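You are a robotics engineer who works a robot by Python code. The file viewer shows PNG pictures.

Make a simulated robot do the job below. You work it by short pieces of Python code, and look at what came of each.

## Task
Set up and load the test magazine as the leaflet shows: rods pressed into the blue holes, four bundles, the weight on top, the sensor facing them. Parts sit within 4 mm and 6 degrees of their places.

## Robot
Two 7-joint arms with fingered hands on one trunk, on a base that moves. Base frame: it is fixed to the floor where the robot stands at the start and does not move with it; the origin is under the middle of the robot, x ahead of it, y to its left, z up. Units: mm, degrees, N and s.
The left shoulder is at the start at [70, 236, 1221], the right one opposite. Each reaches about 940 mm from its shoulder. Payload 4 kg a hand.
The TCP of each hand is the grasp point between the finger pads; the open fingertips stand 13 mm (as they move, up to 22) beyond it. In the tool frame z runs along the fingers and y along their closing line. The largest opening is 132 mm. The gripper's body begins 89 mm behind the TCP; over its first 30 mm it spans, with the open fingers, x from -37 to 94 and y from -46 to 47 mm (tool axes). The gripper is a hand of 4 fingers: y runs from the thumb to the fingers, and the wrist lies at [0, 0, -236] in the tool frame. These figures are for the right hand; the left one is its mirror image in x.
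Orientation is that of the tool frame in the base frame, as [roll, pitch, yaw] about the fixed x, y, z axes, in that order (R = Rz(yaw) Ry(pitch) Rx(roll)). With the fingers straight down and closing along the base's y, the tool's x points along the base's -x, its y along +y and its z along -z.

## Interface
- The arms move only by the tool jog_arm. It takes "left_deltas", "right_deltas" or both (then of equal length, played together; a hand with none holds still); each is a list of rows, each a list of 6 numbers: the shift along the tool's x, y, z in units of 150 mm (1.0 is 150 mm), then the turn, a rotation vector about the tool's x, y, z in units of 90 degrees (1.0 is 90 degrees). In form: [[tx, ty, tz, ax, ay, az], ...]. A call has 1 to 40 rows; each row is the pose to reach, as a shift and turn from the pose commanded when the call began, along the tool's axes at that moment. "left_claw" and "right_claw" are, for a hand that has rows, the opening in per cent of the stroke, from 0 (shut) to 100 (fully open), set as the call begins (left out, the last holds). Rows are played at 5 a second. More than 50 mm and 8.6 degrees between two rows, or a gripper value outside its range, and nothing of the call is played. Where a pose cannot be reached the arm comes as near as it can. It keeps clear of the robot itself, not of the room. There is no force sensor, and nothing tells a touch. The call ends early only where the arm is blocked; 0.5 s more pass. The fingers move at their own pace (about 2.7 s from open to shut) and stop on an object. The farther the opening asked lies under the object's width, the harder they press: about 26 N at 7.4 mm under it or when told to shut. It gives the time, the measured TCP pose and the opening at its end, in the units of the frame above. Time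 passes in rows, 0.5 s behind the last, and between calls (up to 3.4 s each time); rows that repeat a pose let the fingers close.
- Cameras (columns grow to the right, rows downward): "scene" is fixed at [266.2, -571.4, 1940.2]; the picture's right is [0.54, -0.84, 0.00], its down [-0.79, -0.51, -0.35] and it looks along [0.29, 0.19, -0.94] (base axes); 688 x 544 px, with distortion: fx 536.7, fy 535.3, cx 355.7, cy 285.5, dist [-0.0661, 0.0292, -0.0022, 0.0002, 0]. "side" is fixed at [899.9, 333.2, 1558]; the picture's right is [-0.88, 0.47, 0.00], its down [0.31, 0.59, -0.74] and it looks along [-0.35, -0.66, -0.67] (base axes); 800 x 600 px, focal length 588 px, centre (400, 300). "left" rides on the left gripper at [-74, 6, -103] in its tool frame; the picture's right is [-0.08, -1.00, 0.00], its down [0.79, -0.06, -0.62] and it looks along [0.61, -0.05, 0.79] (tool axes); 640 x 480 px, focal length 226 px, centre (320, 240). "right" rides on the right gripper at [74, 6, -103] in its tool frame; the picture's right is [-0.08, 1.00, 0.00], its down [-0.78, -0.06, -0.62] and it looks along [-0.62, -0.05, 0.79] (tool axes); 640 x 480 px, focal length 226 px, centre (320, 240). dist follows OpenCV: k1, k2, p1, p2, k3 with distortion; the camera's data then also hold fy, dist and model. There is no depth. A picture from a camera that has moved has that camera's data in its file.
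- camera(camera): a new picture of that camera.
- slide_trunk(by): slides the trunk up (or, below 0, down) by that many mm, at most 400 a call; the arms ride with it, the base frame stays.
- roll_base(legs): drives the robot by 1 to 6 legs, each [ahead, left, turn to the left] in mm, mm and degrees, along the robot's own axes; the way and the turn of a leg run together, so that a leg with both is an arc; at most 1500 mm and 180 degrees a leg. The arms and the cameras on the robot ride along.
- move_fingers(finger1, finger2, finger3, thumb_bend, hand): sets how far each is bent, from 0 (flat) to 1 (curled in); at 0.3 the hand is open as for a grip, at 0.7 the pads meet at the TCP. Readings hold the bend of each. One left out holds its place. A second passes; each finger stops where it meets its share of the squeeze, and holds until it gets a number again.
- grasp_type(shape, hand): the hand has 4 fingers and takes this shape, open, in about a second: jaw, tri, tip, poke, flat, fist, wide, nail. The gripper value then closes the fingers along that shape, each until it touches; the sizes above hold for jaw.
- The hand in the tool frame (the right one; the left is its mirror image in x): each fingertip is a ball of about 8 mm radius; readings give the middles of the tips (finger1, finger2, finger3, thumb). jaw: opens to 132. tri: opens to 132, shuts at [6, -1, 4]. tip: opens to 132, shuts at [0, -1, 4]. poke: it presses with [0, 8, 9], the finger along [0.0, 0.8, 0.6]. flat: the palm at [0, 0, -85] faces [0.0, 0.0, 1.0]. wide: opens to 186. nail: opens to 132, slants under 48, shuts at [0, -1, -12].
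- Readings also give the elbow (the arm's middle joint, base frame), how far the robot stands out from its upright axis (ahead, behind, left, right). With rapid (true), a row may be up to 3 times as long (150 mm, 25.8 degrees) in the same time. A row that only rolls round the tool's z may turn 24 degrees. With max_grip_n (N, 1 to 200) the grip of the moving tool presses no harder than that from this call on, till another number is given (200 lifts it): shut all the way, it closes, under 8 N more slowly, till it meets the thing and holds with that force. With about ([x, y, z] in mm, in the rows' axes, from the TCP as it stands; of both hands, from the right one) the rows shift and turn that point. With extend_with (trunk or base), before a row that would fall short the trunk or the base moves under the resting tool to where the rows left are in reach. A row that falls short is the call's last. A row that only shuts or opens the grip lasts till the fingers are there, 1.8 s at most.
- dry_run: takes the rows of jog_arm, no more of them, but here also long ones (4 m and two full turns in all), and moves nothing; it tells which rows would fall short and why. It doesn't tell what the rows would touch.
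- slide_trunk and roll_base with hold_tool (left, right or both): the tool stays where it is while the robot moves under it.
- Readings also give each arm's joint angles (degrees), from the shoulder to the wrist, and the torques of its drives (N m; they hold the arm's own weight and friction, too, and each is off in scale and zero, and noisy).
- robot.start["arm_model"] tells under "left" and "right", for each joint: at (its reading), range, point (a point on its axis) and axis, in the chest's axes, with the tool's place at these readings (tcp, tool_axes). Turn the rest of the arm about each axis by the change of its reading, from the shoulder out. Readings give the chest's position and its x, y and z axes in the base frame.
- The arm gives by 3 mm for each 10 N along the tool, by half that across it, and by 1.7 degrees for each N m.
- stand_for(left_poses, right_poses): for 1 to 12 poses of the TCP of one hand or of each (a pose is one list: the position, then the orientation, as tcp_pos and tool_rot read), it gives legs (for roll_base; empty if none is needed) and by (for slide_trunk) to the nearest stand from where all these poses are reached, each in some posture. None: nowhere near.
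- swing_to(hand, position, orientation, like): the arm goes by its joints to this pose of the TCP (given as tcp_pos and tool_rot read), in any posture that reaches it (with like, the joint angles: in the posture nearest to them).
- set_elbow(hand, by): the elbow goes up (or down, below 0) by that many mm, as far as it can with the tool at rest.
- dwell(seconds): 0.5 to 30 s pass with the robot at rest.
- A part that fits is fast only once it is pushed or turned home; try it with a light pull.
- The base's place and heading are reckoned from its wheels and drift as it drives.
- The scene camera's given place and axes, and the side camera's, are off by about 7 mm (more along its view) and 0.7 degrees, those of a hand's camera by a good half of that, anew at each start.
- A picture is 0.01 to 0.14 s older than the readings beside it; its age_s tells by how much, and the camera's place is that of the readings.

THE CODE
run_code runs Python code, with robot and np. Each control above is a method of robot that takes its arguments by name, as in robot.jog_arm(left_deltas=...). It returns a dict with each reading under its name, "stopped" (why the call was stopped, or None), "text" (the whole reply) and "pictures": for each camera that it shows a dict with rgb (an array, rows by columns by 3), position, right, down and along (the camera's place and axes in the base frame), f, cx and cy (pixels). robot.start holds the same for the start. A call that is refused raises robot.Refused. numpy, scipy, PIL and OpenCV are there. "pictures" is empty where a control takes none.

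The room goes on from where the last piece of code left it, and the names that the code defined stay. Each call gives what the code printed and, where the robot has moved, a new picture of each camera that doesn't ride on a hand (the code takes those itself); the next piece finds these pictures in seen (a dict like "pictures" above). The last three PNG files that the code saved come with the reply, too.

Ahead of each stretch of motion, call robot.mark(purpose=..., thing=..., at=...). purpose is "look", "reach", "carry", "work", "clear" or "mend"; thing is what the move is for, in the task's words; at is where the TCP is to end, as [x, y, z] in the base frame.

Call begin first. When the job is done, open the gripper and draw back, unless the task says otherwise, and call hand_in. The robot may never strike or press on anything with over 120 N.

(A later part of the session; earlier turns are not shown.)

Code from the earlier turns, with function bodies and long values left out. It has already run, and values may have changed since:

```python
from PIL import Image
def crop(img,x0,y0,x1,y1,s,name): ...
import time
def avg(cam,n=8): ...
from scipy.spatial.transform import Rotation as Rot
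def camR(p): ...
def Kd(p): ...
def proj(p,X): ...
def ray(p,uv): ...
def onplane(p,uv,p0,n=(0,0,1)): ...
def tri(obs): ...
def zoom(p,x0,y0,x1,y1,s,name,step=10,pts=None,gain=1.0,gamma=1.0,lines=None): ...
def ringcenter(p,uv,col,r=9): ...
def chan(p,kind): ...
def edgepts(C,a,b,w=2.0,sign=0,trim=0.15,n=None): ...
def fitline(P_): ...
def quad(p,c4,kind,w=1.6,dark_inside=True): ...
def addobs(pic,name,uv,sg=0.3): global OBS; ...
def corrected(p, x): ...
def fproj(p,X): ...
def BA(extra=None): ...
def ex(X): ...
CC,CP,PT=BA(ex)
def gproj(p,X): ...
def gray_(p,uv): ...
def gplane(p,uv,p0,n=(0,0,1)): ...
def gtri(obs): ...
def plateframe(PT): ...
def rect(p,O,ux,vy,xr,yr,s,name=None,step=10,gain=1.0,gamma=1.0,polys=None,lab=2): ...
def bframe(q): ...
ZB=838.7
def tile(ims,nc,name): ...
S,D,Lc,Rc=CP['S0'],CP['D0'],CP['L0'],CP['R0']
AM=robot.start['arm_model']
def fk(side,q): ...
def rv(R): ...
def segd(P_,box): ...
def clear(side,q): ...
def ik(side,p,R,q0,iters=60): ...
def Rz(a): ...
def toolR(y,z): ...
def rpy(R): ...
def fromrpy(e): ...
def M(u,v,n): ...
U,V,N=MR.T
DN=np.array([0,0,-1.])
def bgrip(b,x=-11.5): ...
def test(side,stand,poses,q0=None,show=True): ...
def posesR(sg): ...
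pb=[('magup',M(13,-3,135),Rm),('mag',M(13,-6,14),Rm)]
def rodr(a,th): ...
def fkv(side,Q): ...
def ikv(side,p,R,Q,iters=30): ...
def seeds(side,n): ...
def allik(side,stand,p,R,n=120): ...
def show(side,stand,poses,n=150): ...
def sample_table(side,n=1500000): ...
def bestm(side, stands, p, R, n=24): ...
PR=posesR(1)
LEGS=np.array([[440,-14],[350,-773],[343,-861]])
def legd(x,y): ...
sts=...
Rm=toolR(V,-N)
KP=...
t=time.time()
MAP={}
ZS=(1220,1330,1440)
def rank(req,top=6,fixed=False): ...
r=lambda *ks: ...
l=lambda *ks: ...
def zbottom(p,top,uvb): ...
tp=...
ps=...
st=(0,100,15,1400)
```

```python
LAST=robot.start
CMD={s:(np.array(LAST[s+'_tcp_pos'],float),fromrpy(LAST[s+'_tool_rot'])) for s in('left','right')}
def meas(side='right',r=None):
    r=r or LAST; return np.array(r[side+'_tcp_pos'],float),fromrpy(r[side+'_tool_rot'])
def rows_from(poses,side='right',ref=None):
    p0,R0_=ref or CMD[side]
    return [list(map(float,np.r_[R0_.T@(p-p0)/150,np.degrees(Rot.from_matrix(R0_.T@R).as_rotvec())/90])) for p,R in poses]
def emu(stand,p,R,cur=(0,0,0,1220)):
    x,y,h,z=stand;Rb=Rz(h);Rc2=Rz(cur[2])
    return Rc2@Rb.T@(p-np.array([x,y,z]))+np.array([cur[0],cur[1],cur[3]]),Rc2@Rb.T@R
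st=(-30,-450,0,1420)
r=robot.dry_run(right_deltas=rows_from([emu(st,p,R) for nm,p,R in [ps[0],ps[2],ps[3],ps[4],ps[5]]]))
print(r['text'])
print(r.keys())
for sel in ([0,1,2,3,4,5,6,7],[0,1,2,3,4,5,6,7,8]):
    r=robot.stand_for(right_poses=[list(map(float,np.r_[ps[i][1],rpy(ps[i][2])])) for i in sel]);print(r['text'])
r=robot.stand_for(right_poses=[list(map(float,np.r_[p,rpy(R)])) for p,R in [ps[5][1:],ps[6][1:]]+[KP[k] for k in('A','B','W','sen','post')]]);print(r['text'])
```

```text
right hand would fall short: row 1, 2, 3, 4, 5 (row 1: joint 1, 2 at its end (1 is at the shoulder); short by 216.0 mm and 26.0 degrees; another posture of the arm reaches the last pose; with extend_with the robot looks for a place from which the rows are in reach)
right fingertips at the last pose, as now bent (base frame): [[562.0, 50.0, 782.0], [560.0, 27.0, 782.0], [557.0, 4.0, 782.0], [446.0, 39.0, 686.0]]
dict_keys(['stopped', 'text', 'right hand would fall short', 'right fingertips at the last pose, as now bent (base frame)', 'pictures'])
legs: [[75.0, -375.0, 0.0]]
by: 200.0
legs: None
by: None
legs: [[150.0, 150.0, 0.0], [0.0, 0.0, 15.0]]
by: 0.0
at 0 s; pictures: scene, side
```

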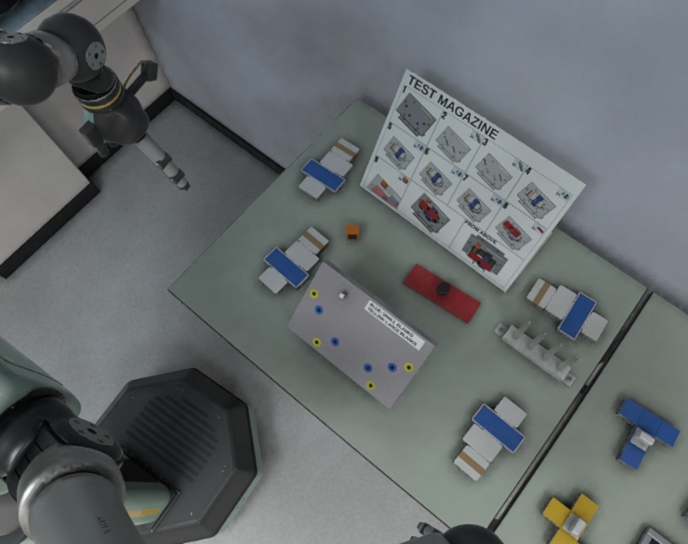

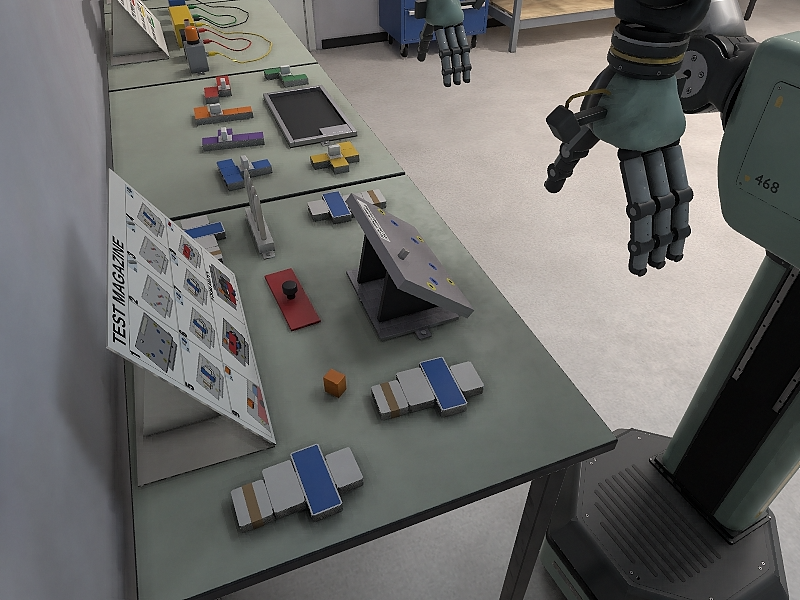

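```python
CHEST=(np.array([0,0,-30.]),np.array([125,150,165.]))
def interp(a,b,dp=25,dr=5):
    (p0,R0_),(p1,R1)=a,b; w=Rot.from_matrix(R0_.T@R1).as_rotvec()
    n=int(max(1,np.ceil(np.linalg.norm(p1-p0)/dp),np.ceil(np.degrees(np.linalg.norm(w))/dr)))
    return [(p0+(p1-p0)*k/n,R0_@Rot.from_rotvec(w*k/n).as_matrix()) for k in range(1,n+1)]
def trackv(side,sts,Q,keys,it=3):
    # follow a pose route for many (stand,posture) pairs at once, steering away from joint ends
    st=np.array(sts,float);Rb=Rot.from_euler('z',st[:,2:3],degrees=True).as_matrix();o=st[:,[0,1,3]]
    rng=np.array(AM[side]['range']);Q=Q.copy();log=[];prev=keys[0][1:]
    for nm,p1,R1 in keys:
        wm=np.full(len(Q),99.);we=np.zeros(len(Q))
        for p,R in interp(prev,(p1,R1),30,6):
            pp=np.einsum('nji,nj->ni',Rb,p-o);RR=Rb.transpose(0,2,1)@R
            for k in range(it+2):
                pc,Rc_,pts,axs=fkv(side,Q)
                e=np.c_[(pp-pc)/300,Rot.from_matrix(RR@Rc_.transpose(0,2,1)).as_rotvec()]
                J=np.concatenate([np.cross(axs,pc[:,None]-pts)/300,axs],2).transpose(0,2,1)
                Ji=J.transpose(0,2,1)@np.linalg.inv(J@J.transpose(0,2,1)+2e-4*np.eye(6))
                z=(np.exp(-(Q-rng[:,0])/10)-np.exp(-(rng[:,1]-Q)/10))*0.25*(k<it)
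                dq=np.einsum('nij,nj->ni',Ji,e)+np.einsum('nij,nj->ni',np.eye(7)-Ji@J,z)
                dq*=np.minimum(1,0.2/np.maximum(np.abs(dq).max(1),1e-9))[:,None]
                Q=np.clip(Q+np.degrees(dq),rng[:,0]+.5,rng[:,1]-.5)
            _,err,mar,cl,el=ikv(side,pp,RR,Q,0)
            wm=np.minimum(wm,np.where(err<3,np.minimum(mar,cl/2),-err))
        prev=(p1,R1);log.append((nm,wm,Q.copy(),np.einsum('nij,nj->ni',Rb,el)+o))
    return log
Rk=toolR([1,-.11,0],DN)
up=lambda pr,h:(pr[0]+np.array([0,0,h]),pr[1])
routeR=[('r3h',PT['rt3']+[0,0,50],Rk),('r3',PT['rt3']+[0,0,-20],Rk),('r0',PT['rt0']+[0,0,-20],Rk),('r0h',PT['rt0']+[0,0,50],Rk),('via',M(60,40,150),Rm),('B2up',M(-30,-40,115),Rm),('B2',M(-30,-40,80),Rm),('B1up',M(-92,-6,125),Rm),('B4up',M(92,-6,125),Rm),('Ch',*up(bgrip('C'),150)),('C',*bgrip('C')),('Ch',*up(bgrip('C'),180)),('magup',M(13,10,125),Rm),('mag',M(13,-6,20),Rm)]
cands=[(x,y,h,z) for x in(-90,-60,-30,0,30) for y in(-350,-400,-450,-500,-550) for h in(-15,-7,0,7,15) for z in(1380,1430)]
def explore(cands,route,ns=12,top=8,side='right'):
    sts=[];Qs=[]
    st=np.repeat(np.array(cands,float),ns,0);Rb=Rot.from_euler('z',st[:,2:3],degrees=True).as_matrix();o=st[:,[0,1,3]]
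    Q,e,m,c,el=ikv(side,np.einsum('nji,nj->ni',Rb,route[0][1]-o),Rb.transpose(0,2,1)@route[0][2],seeds(side,len(st)))
    k=(e<1)&(c>0);st=st[k];Q=Q[k]
    log=trackv(side,st,Q,route);sc=np.min([l[1] for l in log[1:]],0);seen_=set()
    for i in np.argsort(-sc):
        if tuple(st[i]) in seen_: continue
        seen_.add(tuple(st[i]));print(st[i],sc[i].round(1),[(l[0],int(l[1][i])) for l in log])
        if len(seen_)==1:
            for l in log: print('    ',l[0],l[2][i].round(0),l[3][i].round(0))
        if len(seen_)>=top:break
    return st,log
t=time.time();explore(cands,routeR);print(time.time()-t)
```

```text
[ -30. -450.   -7. 1430.] -25.6 [('r3h', 19), ('r3', -18), ('r0', -25), ('r0h', -16), ('via', 11), ('B2up', 12), ('B2', 19), ('B1up', 15), ('B4up', 14), ('Ch', 2), ('C', 6), ('Ch', -23), ('magup', -12), ('mag', 18)]
     r3h [ 63.  -1.   2.  21.  16. -84. -17.] [ 330. -723. 1301.]
     r3 [ 61.   1.   1.  14.  -0. -75.  -2.] [ 326. -734. 1293.]
     r0 [ 61.  -6.  -3.  14.   0. -75.   6.] [ 328. -689. 1291.]
     r0h [ 66.  -7.  -3.  15.  -1. -81.   8.] [ 338. -683. 1317.]
     via [  39.   17.  -82.  121.    7. -103.   75.] [ 216. -790. 1170.]
     B2up [ 41.   4. -96. 103.   6. -99.  90.] [ 236. -708. 1167.]
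     B2 [ 41.   4. -96.  98.   5. -93.  90.] [ 233. -709. 1165.]
     B1up [ 41.  -6. -90.  93.   4. -99.  86.] [ 238. -647. 1172.]
     B4up [ 40.  24. -89. 122.   3. -97.  86.] [ 206. -829. 1180.]
     Ch [  19.   -3.    2.   94.   -9. -113.  -82.] [ 151. -690. 1113.]
     C [ 16.  -0.  -1.  73.  -7. -89. -82.] [ 135. -703. 1106.]
     Ch [  20.   -2.    0.   96.   -3. -114.  -85.] [ 159. -698. 1117.]
     magup [  48.    9. -100.  110.   34. -101.   66.] [ 259. -744. 1195.]
     mag [ 36.   8. -91.  92.  30. -83.  60.] [ 211. -733. 1151.]
[ -30. -350.    0. 1430.] -27.4 [('r3h', 14), ('r3', -16), ('r0', -10), ('r0h', 22), ('via', 8), ('B2up', 11), ('B2', 19), ('B1up', 13), ('B4up', 9), ('Ch', -4), ('C', 6), ('Ch', -27), ('magup', -22), ('mag', 21)]
[  30. -350.  -15. 1430.] -27.6 [('r3h', 14), ('r3', -14), ('r0', -9), ('r0h', 16), ('via', 9), ('B2up', 12), ('B2', 19), ('B1up', 13), ('B4up', 10), ('Ch', -2), ('C', 6), ('Ch', -27), ('magup', -22), ('mag', 21)]
[ -30. -500.   -7. 1430.] -28.2 [('r3h', 19), ('r3', -13), ('r0', -28), ('r0h', -19), ('via', 10), ('B2up', 11), ('B2', 18), ('B1up', 8), ('B4up', 12), ('Ch', 2), ('C', 6), ('Ch', -24), ('magup', -11), ('mag', 17)]
[ -60. -450.    0. 1430.] -28.2 [('r3h', 14), ('r3', -20), ('r0', -28), ('r0h', -18), ('via', -5), ('B2up', 11), ('B2', 18), ('B1up', 14), ('B4up', 13), ('Ch', -1), ('C', 6), ('Ch', -24), ('magup', -13), ('mag', 18)]
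[   0. -350.   -7. 1430.] -29.3 [('r3h', 14), ('r3', -13), ('r0', -6), ('r0h', 22), ('via', 9), ('B2up', 11), ('B2', 19), ('B1up', 12), ('B4up', 9), ('Ch', -2), ('C', 6), ('Ch', -29), ('magup', -24), ('mag', 21)]
[   0. -450.  -15. 1430.] -29.7 [('r3h', 16), ('r3', -24), ('r0', -29), ('r0h', -22), ('via', 9), ('B2up', 12), ('B2', 19), ('B1up', 10), ('B4up', 14), ('Ch', 2), ('C', 6), ('Ch', -21), ('magup', -10), ('mag', 18)]
[ -60. -500.    0. 1430.] -30.4 [('r3h', 15), ('r3', -15), ('r0', -30), ('r0h', -19), ('via', 10), ('B2up', 11), ('B2', 19), ('B1up', 13), ('B4up', 14), ('Ch', 2), ('C', 6), ('Ch', -24), ('magup', -11), ('mag', 17)]
9.688061714172363
at 0 s; pictures: none, as the robot has not moved
```

```python
def trackv(side,sts,Q,keys,it=3):
    st=np.array(sts,float);Rb=Rot.from_euler('z',st[:,2:3],degrees=True).as_matrix();o=st[:,[0,1,3]]
    rng=np.array(AM[side]['range']);Q=Q.copy();log=[];prev=keys[0][1:]
    for nm,p1,R1 in keys:
        wm=np.full(len(Q),99.)
        for p,R in interp(prev,(p1,R1),30,6):
            pp=np.einsum('nji,nj->ni',Rb,p-o);RR=Rb.transpose(0,2,1)@R
            for k in range(it+3):
                pc,Rc_,pts,axs=fkv(side,Q)
                e=np.c_[(pp-pc)/300,Rot.from_matrix(RR@Rc_.transpose(0,2,1)).as_rotvec()]
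                J=np.concatenate([np.cross(axs,pc[:,None]-pts)/300,axs],2).transpose(0,2,1)
                Ji=J.transpose(0,2,1)@np.linalg.inv(J@J.transpose(0,2,1)+1e-4*np.eye(6))
                dq=np.einsum('nij,nj->ni',Ji,e)
                if k<it:
                    nv=np.linalg.svd(J)[2][:,6]
                    z=(np.exp(-(Q-rng[:,0])/10)-np.exp(-(rng[:,1]-Q)/10))*0.6
                    dq+=nv*np.clip((nv*z).sum(1),-.1,.1)[:,None]
                dq*=np.minimum(1,0.25/np.maximum(np.abs(dq).max(1),1e-9))[:,None]
                Q=np.clip(Q+np.degrees(dq),rng[:,0]+.5,rng[:,1]-.5)
            _,err,mar,cl,el=ikv(side,pp,RR,Q,0)
            wm=np.minimum(wm,np.where(err<3,np.minimum(mar,cl/2),-err))
        prev=(p1,R1);log.append((nm,wm,Q.copy(),np.einsum('nij,nj->ni',Rb,el)+o))
    return log
cands=[(x,y,h,z) for x in(-60,-30,0,30) for y in(-350,-400,-450,-500) for h in(-15,-7,0,7,15) for z in(1380,1410,1440)]
explore(cands,routeR[:9],ns=10)
for sg in (1,-1):
  print('C alone',sg)
  fl=lambda R:R@np.diag([sg,sg,1.])
  rc=[(n,p,fl(R)) for n,p,R in [('C',*bgrip('C')),('Ch',*up(bgrip('C'),60)),('magup',M(40,30,130),Rm),('magup',M(13,-3,125),Rm),('mag',M(13,-6,20),Rm)]]
  explore([(-30,-450,0,1420),(0,-400,0,1430),(-30,-400,0,1410),(0,-400,-7,1410)],rc,ns=60)
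```

```text
[   0. -400.   -7. 1440.] 11.8 [('r3h', 13), ('r3', 12), ('r0', 11), ('r0h', 20), ('via', 13), ('B2up', 13), ('B2', 18), ('B1up', 13), ('B4up', 13)]
     r3h [ 66.  -1.  11.  15.  46. -76. -50.] [ 365. -682. 1326.]
     r3 [ 59.   5.   3.  15.  -0. -74.  -6.] [ 346. -709. 1292.]
     r0 [ 58.  -3.  -2.  16.  -0. -75.   3.] [ 351. -657. 1286.]
     r0h [ 51.  -3.  -2.  41.  -3. -92.   5.] [ 329. -657. 1249.]
     via [  36.   27.  -81.  129.   -0. -101.   82.] [ 214. -793. 1182.]
     B2up [  41.   12.  -98.  112.   -4. -100.  101.] [ 256. -708. 1177.]
     B2 [ 41.  12. -98. 107.  -4. -94. 102.] [ 258. -709. 1179.]
     B1up [  39.    2.  -91.  104.   -5. -102.   95.] [ 258. -648. 1170.]
     B4up [ 41.  34. -92. 129.  -6. -95.  97.] [ 215. -830. 1209.]
[ -30. -450.    0. 1440.] 10.8 [('r3h', 23), ('r3', 17), ('r0', 13), ('r0h', 22), ('via', 10), ('B2up', 11), ('B2', 17), ('B1up', 13), ('B4up', 12)]
[   0. -400.    0. 1440.] 10.5 [('r3h', 18), ('r3', 22), ('r0', 23), ('r0h', 17), ('via', 10), ('B2up', 11), ('B2', 15), ('B1up', 10), ('B4up', 10)]
[   0. -450.   -7. 1440.] 10.4 [('r3h', 21), ('r3', 21), ('r0', 16), ('r0h', 17), ('via', 10), ('B2up', 10), ('B2', 17), ('B1up', 13), ('B4up', 12)]
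[  30. -400.   -7. 1440.] 10.3 [('r3h', 17), ('r3', 21), ('r0', 17), ('r0h', 16), ('via', 10), ('B2up', 10), ('B2', 15), ('B1up', 10), ('B4up', 10)]
[ -30. -400.    7. 1440.] 10.1 [('r3h', 20), ('r3', 24), ('r0', 31), ('r0h', 18), ('via', 10), ('B2up', 11), ('B2', 15), ('B1up', 10), ('B4up', 10)]
[ -60. -400.    7. 1410.] 10.0 [('r3h', 14), ('r3', 15), ('r0', 20), ('r0h', 19), ('via', 10), ('B2up', 11), ('B2', 15), ('B1up', 9), ('B4up', 10)]
[ -30. -400.    0. 1410.] 9.9 [('r3h', 19), ('r3', 22), ('r0', 24), ('r0h', 18), ('via', 9), ('B2up', 10), ('B2', 14), ('B1up', 9), ('B4up', 9)]
C alone 1
[ -30. -400.    0. 1410.] 11.5 [('C', 21), ('Ch', 11), ('magup', 11), ('magup', 11), ('mag', 15)]
     C [ 12.   2.  14.  81.  -7. -94. -89.] [ 140. -656. 1079.]
     Ch [  13.    2.   14.   90.   -6. -103.  -91.] [ 145. -652. 1080.]
     magup [  45.   29.  -89.  127.   24. -103.   70.] [ 263. -775. 1187.]
     magup [  46.   25.  -95.  124.   20. -103.   79.] [ 272. -749. 1182.]
     mag [ 38.  24. -87. 107.  20. -86.  73.] [ 240. -746. 1151.]
[   0. -400.   -7. 1410.] 11.1 [('C', 21), ('Ch', 11), ('magup', 11), ('magup', 11), ('mag', 15)]
[   0. -400.    0. 1430.] 10.9 [('C', 23), ('Ch', 13), ('magup', 10), ('magup', 11), ('mag', 15)]
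[ -30. -450.    0. 1420.] 10.3 [('C', 22), ('Ch', 12), ('magup', 10), ('magup', 10), ('mag', 14)]
C alone -1
[ -30. -400.    0. 1410.] 5.5 [('C', 24), ('Ch', 27), ('magup', 10), ('magup', 5), ('mag', 7)]
     C [  78.   41. -122.   76.  -48.   -0. -134.] [ 307. -840. 1335.]
     Ch [  83.   46. -118.   84.  -57.   -2. -133.] [ 294. -863. 1364.]
     magup [ 109.  -11. -131.  125.  -74.  -35.   54.] [ 362. -542. 1501.]
     magup [ 104.  -18. -131.  120.  -77.  -34.   58.] [ 357. -505. 1469.]
     mag [  85.   -3. -129.  101.  -70.  -49.   28.] [ 380. -591. 1364.]
[ -30. -450.    0. 1420.] 1.3 [('C', 12), ('Ch', 21), ('magup', 6), ('magup', 1), ('mag', 4)]
[   0. -400.    0. 1430.] 0.6 [('C', 27), ('Ch', 22), ('magup', 3), ('magup', 0), ('mag', 3)]
[   0. -400.   -7. 1410.] -7.3 [('C', 13), ('Ch', 21), ('magup', 5), ('magup', -7), ('mag', 2)]
at 0 s; pictures: none, as the robot has not moved
```

```python
stR=(-10,-400,0,1425)
o=np.array([stR[0],stR[1],stR[3]])
hov=np.array([660,-690,1030.])
Q,m,c,el=allik('right',stR,hov,Rk,600)
idx=np.lexsort((Q[:,2],np.sign(Q[:,1]-90)))
for i in idx[::max(1,len(idx)//40)]: print(Q[i].round(0),m[i].round(0),el[i].round(0))
q0=np.array(robot.start['right_joint angles'])
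k=(Q[:,5]<-60)&(np.abs(Q[:,2])<30)
q1=Q[k][np.argmax(m[k]-np.abs(Q[k][:,4])*0.2)];print(q1)
Qs=q0+(q1-q0)*np.linspace(0,1,11)[:,None]
p,R,pts,_=fkv('right',Qs)
for i in range(11): print((p[i]+o).round(0),R[i][:,2].round(2),(pts[i,3]+o).round(0))
```

```text
[  99.   20. -138.   56.  -54.   31.  139.] 9.0 [ 390. -733. 1457.]
[  94.   22. -125.   52.  -65.   23.  129.] 19.0 [ 389. -740. 1433.]
[  90.   23. -115.   48.  -72.   17.  124.] 12.0 [ 388. -743. 1417.]
[  87.   24. -106.   45.  -76.   11.  119.] 8.0 [ 387. -744. 1404.]
[  86.   24. -102.   44.  -78.    7.  117.] 6.0 [ 387. -743. 1398.]
[ 85.  24. -98.  42. -80.   5. 116.] 4.0 [ 386. -743. 1393.]
[ 84.  24. -96.  42. -81.   3. 115.] 3.0 [ 386. -743. 1389.]
[ 84.  23. -94.  41. -81.   2. 114.] 3.0 [ 386. -742. 1388.]
[ 83.  23. -93.  41. -81.   1. 114.] 3.0 [ 386. -742. 1386.]
[ 83.  23. -92.  40. -82.  -1. 113.] 2.0 [ 386. -742. 1384.]
[ 83.  23. -91.  40. -82.  -1. 113.] 2.0 [ 386. -742. 1383.]
[ 82.  23. -90.  40. -82.  -2. 113.] 2.0 [ 386. -742. 1382.]
[ 82.  23. -90.  40. -83.  -2. 112.] 1.0 [ 386. -741. 1381.]
[ 82.  23. -89.  39. -83.  -3. 112.] 1.0 [ 385. -741. 1381.]
[ 82.  23. -89.  39. -83.  -3. 112.] 1.0 [ 385. -741. 1381.]
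[  50.    7.  -19.   51.   66. -111.  -51.] 4.0 [ 341. -667. 1227.]
[  46.    7.  -14.   58.   51. -110.  -39.] 5.0 [ 329. -669. 1210.]
[  44.    6.   -8.   62.   35. -109.  -26.] 6.0 [ 319. -667. 1198.]
[  43.    6.   -5.   64.   26. -108.  -19.] 7.0 [ 315. -665. 1193.]
[  42.    5.   -4.   65.   22. -108.  -16.] 7.0 [ 314. -664. 1192.]
[  42.    5.   -3.   65.   19. -108.  -13.] 7.0 [ 313. -663. 1190.]
[  42.    5.   -2.   65.   16. -108.  -11.] 7.0 [ 312. -662. 1190.]
[  42.    5.   -0.   66.   13. -108.   -9.] 7.0 [ 311. -661. 1189.]
[  42.    4.    0.   66.   11. -108.   -7.] 7.0 [ 311. -660. 1188.]
[  41.    4.    1.   66.    8. -108.   -5.] 7.0 [ 311. -659. 1188.]
[  41.    4.    2.   66.    6. -108.   -4.] 7.0 [ 310. -659. 1188.]
[  41.    4.    3.   66.    4. -108.   -2.] 7.0 [ 310. -658. 1187.]
[  41.    4.    3.   66.    3. -108.   -1.] 7.0 [ 310. -658. 1187.]
[  41.    3.    4.   66.   -1. -108.    1.] 7.0 [ 310. -656. 1187.]
[  41.    3.    5.   66.   -3. -108.    3.] 7.0 [ 311. -656. 1187.]
[  41.    3.    6.   66.   -5. -108.    5.] 7.0 [ 311. -655. 1188.]
[  42.    3.    7.   66.   -7. -108.    6.] 7.0 [ 311. -654. 1188.]
[  42.    3.    8.   66.  -10. -108.    8.] 7.0 [ 311. -653. 1188.]
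[  42.    3.    8.   66.  -12. -108.   10.] 7.0 [ 312. -653. 1188.]
[  42.    2.   10.   65.  -16. -108.   13.] 7.0 [ 313. -652. 1190.]
[  43.    2.   12.   65.  -23. -108.   18.] 7.0 [ 315. -650. 1192.]
[  43.    1.   15.   63.  -30. -108.   24.] 7.0 [ 318. -649. 1195.]
[  44.    1.   18.   62.  -38. -109.   30.] 6.0 [ 322. -648. 1200.]
[  47.    1.   21.   58.  -50. -110.   39.] 5.0 [ 330. -648. 1209.]
[  48.    1.   24.   55.  -58. -110.   46.] 5.0 [ 336. -650. 1217.]
[  82.  -12.   91.   39.   83.   -3. -110.] 1.0 [ 400. -588. 1381.]
[  82.  -13.   91.   39.   83.   -3. -110.] 1.0 [ 400. -588. 1381.]
[  83.  -13.   91.   39.   83.   -3. -111.] 1.0 [ 400. -588. 1381.]
[  83.  -13.   92.   40.   82.   -2. -111.] 2.0 [ 400. -588. 1383.]
[  84.  -13.   97.   41.   81.    2. -113.] 3.0 [ 401. -587. 1389.]
[  41.39    3.49    4.21   66.04   -0.15 -107.7     0.96]
[  227. -1144.  1303.] [ 0. -0. -1.] [  45. -899. 1651.]
[  307. -1168.  1227.] [ 0.15 -0.08 -0.98] [  47. -941. 1588.]
[  403. -1172.  1172.] [ 0.34 -0.16 -0.93] [  58. -969. 1518.]
[  500. -1160.  1141.] [ 0.52 -0.23 -0.82] [  79. -980. 1447.]
[  583. -1140.  1128.] [ 0.65 -0.31 -0.7 ] [ 107. -974. 1378.]
[  645. -1114.  1123.] [ 0.68 -0.41 -0.6 ] [ 142. -952. 1315.]
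[  682. -1078.  1111.] [ 0.64 -0.5  -0.59] [ 181. -915. 1262.]
[  700. -1025.  1088.] [ 0.53 -0.53 -0.66] [ 220. -864. 1222.]
[ 702. -943. 1057.] [ 0.39 -0.46 -0.8 ] [ 257. -802. 1195.]
[ 689. -830. 1032.] [ 0.21 -0.27 -0.94] [ 288. -731. 1184.]
[ 660. -690. 1030.] [-0.  0. -1.] [ 310. -657. 1187.]
at 0 s; pictures: none, as the robot has not moved
```

```python
def upd(r,resync=False,pr=True):
    global LAST
    LAST=r
    if resync:
        for s in('left','right'):
            if s+'_tcp_pos' in r: CMD[s]=meas(s,r)
    if pr:
        print('t',r.get('clock'),'stopped',r.get('stopped'),'tcp',r.get('right_tcp_pos'),r.get('right_tool_rot'),'gap',r.get('right_finger_gap'),'q',r.get('right_joint angles'))
        print('   tips',r.get('right_fingertips'),'tau',r.get('right_joint torques'),'base',r.get('robot x, y, heading'),'chest',r.get('chest position'))
    return r
robot.mark(purpose='reach',thing='first rod in the rack',at=[688,-677,926])
r=upd(robot.slide_trunk(by=205),True)
r=upd(robot.roll_base(legs=[[-10,-400,0]]),True)
print(r['text'])
```

```text
t 3.0 stopped None tcp [241.7, -748.5, 1297.4] [179.9, -0.1, 180.0] gap 131.9 q [8.4, 134.1, -46.1, 80.9, -63.7, 48.1, -19.3]
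   tips [[23.6, 73.7, 5.1], [-0.8, 74.4, 4.4], [-22.6, 74.0, 5.1], [-0.3, -74.2, 4.1]] tau [3.82, 22.18, 4.7, -7.51, -0.05, 0.09, -0.05] base [0.6, 2.8, -0.0] chest [3.5, -3.7, 1423.4]
t 6.1 stopped None tcp [233.9, -1158.2, 1300.4] [180.0, -0.1, 180.0] gap 131.9 q [8.5, 134.2, -46.0, 81.0, -63.7, 48.1, -19.3]
   tips [[23.6, 73.7, 5.1], [-0.8, 74.4, 4.4], [-22.6, 74.0, 5.1], [-0.3, -74.2, 4.1]] tau [3.46, 20.65, 4.66, -7.5, 0.13, 0.09, -0.04] base [-9.9, -409.8, -0.2] chest [-5.0, -414.2, 1423.7]
clock: 6.1
left_tcp_pos: [477.7, -428.5, 1425.9]
left_tool_rot: [179.9, -0.2, -180.0]
left_finger_gap: 131.7
left_shape: jaw
left_bend: [0.3, 0.3, 0.3, 0.3]
left_fingertips: [[-23.0, 74.8, 4.8], [-0.1, 73.6, 4.9], [22.3, 74.4, 4.6], [0.9, -76.3, 4.0]]
left_joint angles: [150.1, -0.7, -121.7, 82.8, -69.0, 63.4, -102.1]
left_joint torques: [15.91, 6.76, 3.59, -6.26, -0.04, 0.17, 0.07]
left_elbow: [250.8, -207.4, 1715.9]
right_tcp_pos: [233.9, -1158.2, 1300.4]
right_tool_rot: [180.0, -0.1, 180.0]
right_finger_gap: 131.9
right_shape: jaw
right_bend: [0.3, 0.3, 0.3, 0.3]
right_fingertips: [[23.6, 73.7, 5.1], [-0.8, 74.4, 4.4], [-22.6, 74.0, 5.1], [-0.3, -74.2, 4.1]]
right_joint angles: [8.5, 134.2, -46.0, 81.0, -63.7, 48.1, -19.3]
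right_joint torques: [3.46, 20.65, 4.66, -7.5, 0.13, 0.09, -0.04]
right_elbow: [52.7, -913.0, 1649.8]
trunk travel left (down, up): [-903.0, 37.0]
robot x, y, heading: [-9.9, -409.8, -0.2]
stands out: [587.0, 288.0, 302.0, 834.0]
chest position: [-5.0, -414.2, 1423.7]
chest axes: [[1.0, 0.0002, -0.0026], [-0.0002, 1.0, 0.0012], [0.0026, -0.0012, 1.0]]
at 6 s; pictures: scene, side
```

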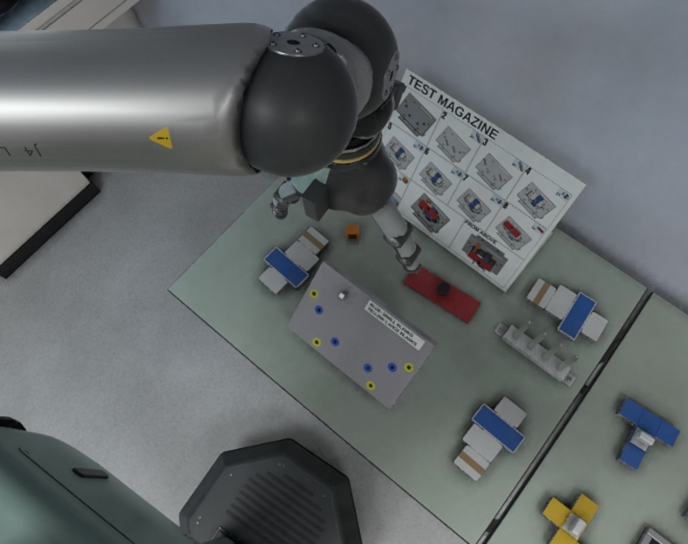

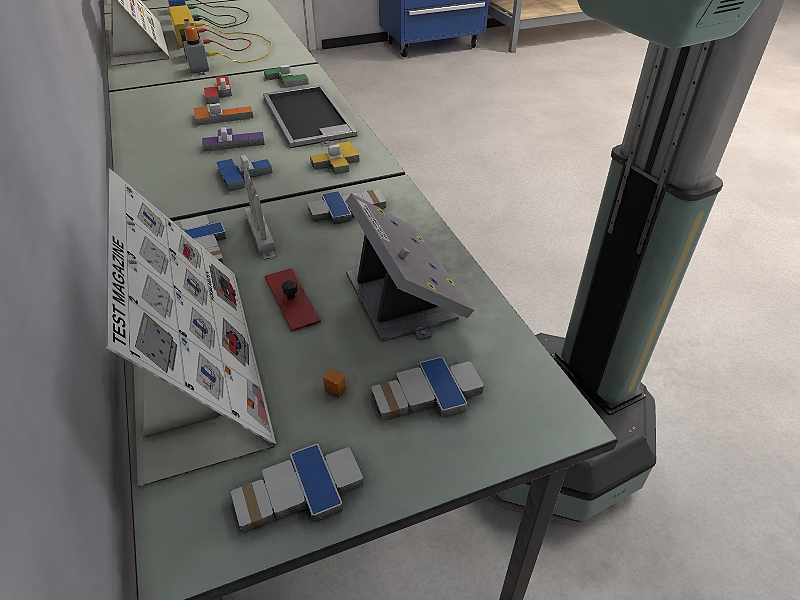

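```python
L1=avg('left',3);R1=avg('right',3)
def solveq(p,R,q0,side='right'):
    c=np.array(LAST['chest position']);A=np.array(LAST['chest axes']).T
    Q,e,m,cl,el=ikv(side,A.T@(p-c),A.T@R,np.array([q0],float));return Q[0],e[0],m[0],cl[0]
rowdir=PT['rt3']-PT['rt0'];rowdir[2]=0;rowdir/=np.linalg.norm(rowdir)
Rk=toolR(np.cross([0,0,1.],rowdir),DN);print(Rk)
hov=np.array([682,-680,1015.])
q,e,m,cl=solveq(hov,Rk,[45,2,2,55,0,-100,0]);print(q,e,m)
r=upd(robot.swing_to(hand='right',position=hov.tolist(),orientation=rpy(Rk).tolist(),like=q.tolist()))
CMD['right']=(hov,Rk)
r=upd(robot.grasp_type(shape='tip',hand='right'))
R2=avg('right',4)
Image.fromarray(L1['rgb']).resize((1280,960),Image.LANCZOS).save('a.png')
Image.fromarray(R2['rgb']).resize((1280,960),Image.LANCZOS).save('b.png')
```

```text
[[ 0.11  0.99  0.  ]
 [ 0.99 -0.11  0.  ]
 [ 0.    0.   -1.  ]]
[  44.2     2.15    1.77   59.44    1.61 -103.67    2.08] 1.1333006628727297e-12 11.329178783818023
t 12.3 stopped None tcp [683.9, -680.4, 1014.8] [-179.9, 0.1, 83.9] gap 132.0 q [44.0, 2.6, -1.2, 60.6, 10.4, -104.7, -4.7]
   tips [[23.6, 73.7, 5.1], [-0.8, 74.4, 4.4], [-22.6, 74.0, 5.1], [-0.3, -74.2, 4.1]] tau [16.03, 1.55, -0.7, 8.44, 0.16, 0.04, 0.06] base [-9.9, -409.9, -0.2] chest [-2.8, -413.3, 1421.8]
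t 13.2 stopped None tcp [683.4, -680.0, 1014.6] [-179.9, 0.1, 83.9] gap 132.0 q [43.9, 2.6, -1.3, 60.7, 10.4, -104.7, -4.7]
   tips [[22.7, 99.0, -9.8], [-0.8, 74.4, 4.4], [-23.3, 99.0, -9.2], [0.4, -76.0, 4.1]] tau [16.01, 0.87, -0.37, 8.44, 0.07, 0.1, 0.03] base [-9.9, -409.9, -0.2] chest [-2.9, -413.3, 1421.8]
at 13 s; pictures: scene, side, a.png, b.png
```

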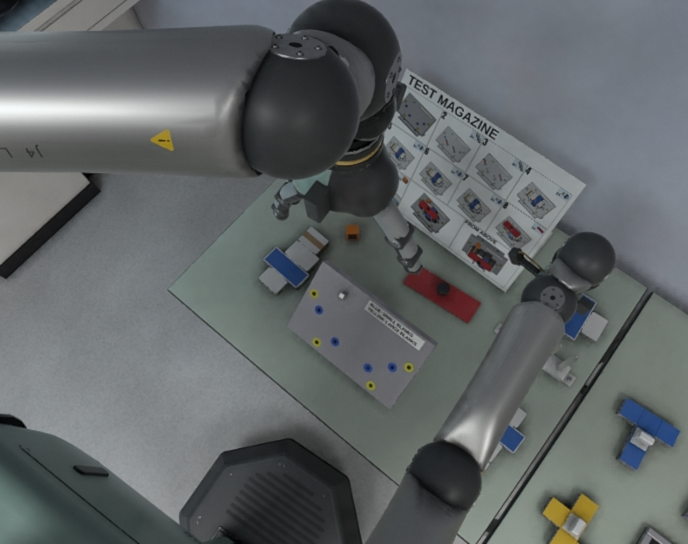

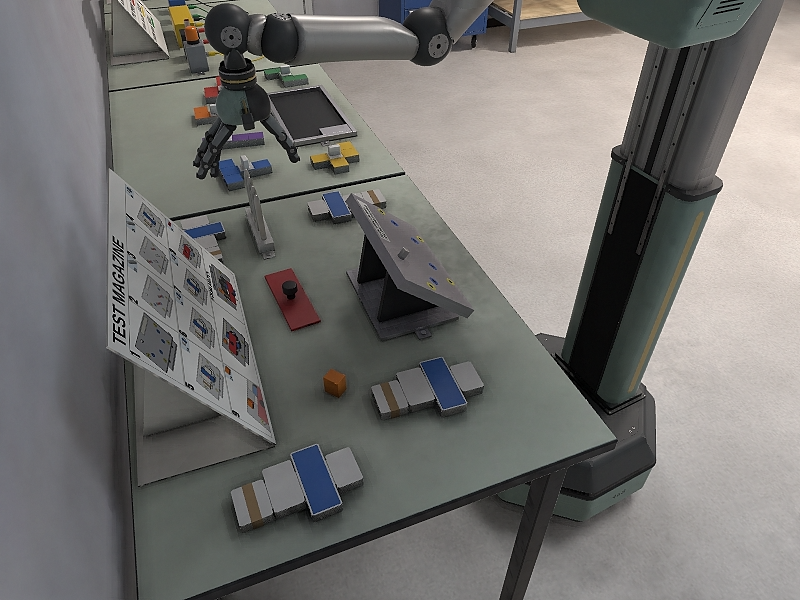

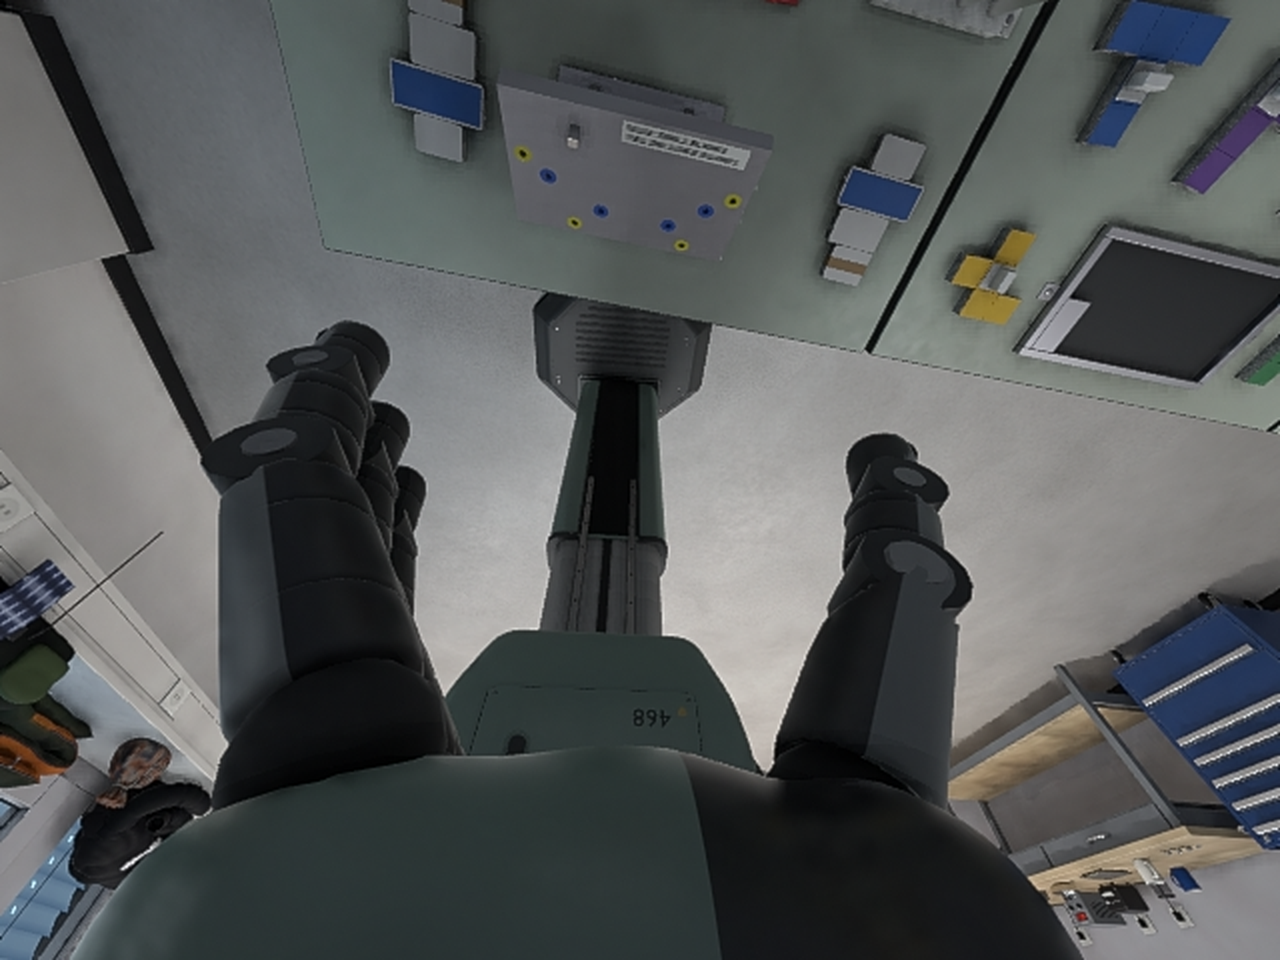

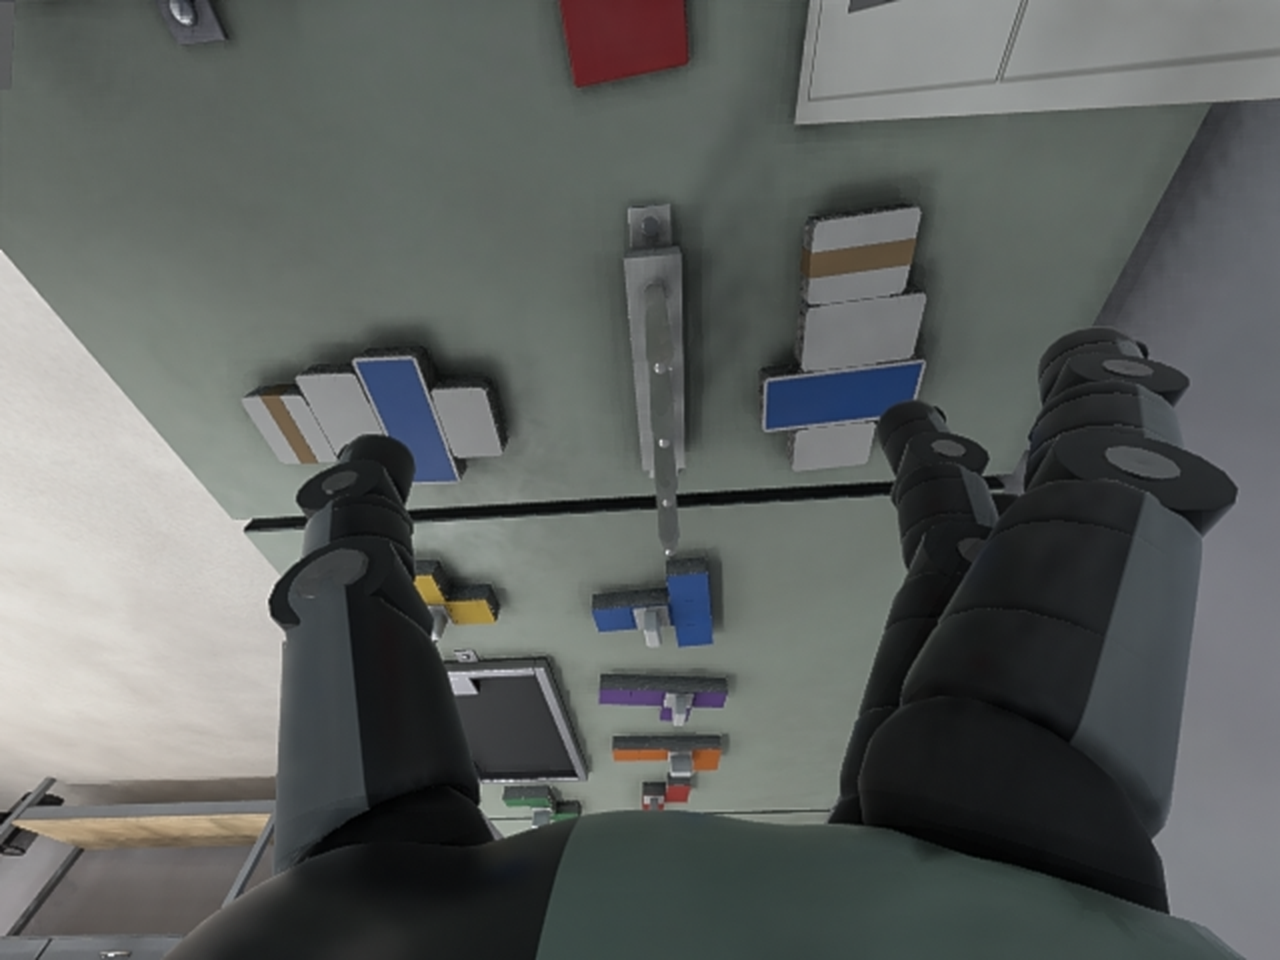

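```python
zoom(R2,270,0,480,290,5,'a.png',gain=1.3,pts=gproj(corrected(R2,CC['right']),[PT[k] for k in('rt0','rt1','rt2','rt3','sc0','W2','W3','D0q','D1q','D2q','D3q')]))
tips=np.array(LAST['right_fingertips']);p,R=meas()
uvt=gproj(corrected(R2,CC['right']),p+tips@R.T);print(uvt)
tile([zoom(R2,150,165,240,265,7,None,gamma=0.55,pts=uvt),zoom(R2,420,165,510,265,7,None,gamma=0.55,pts=uvt)],2,'b.png')
zoom(L1,180,0,480,150,5,'c.png',gain=1.2)
```

```text
[[542.55 187.87]
 [454.23 219.14]
 [498.83 262.75]
 [191.13 235.31]]
at 13 s; pictures: a.png, b.png, c.png
```

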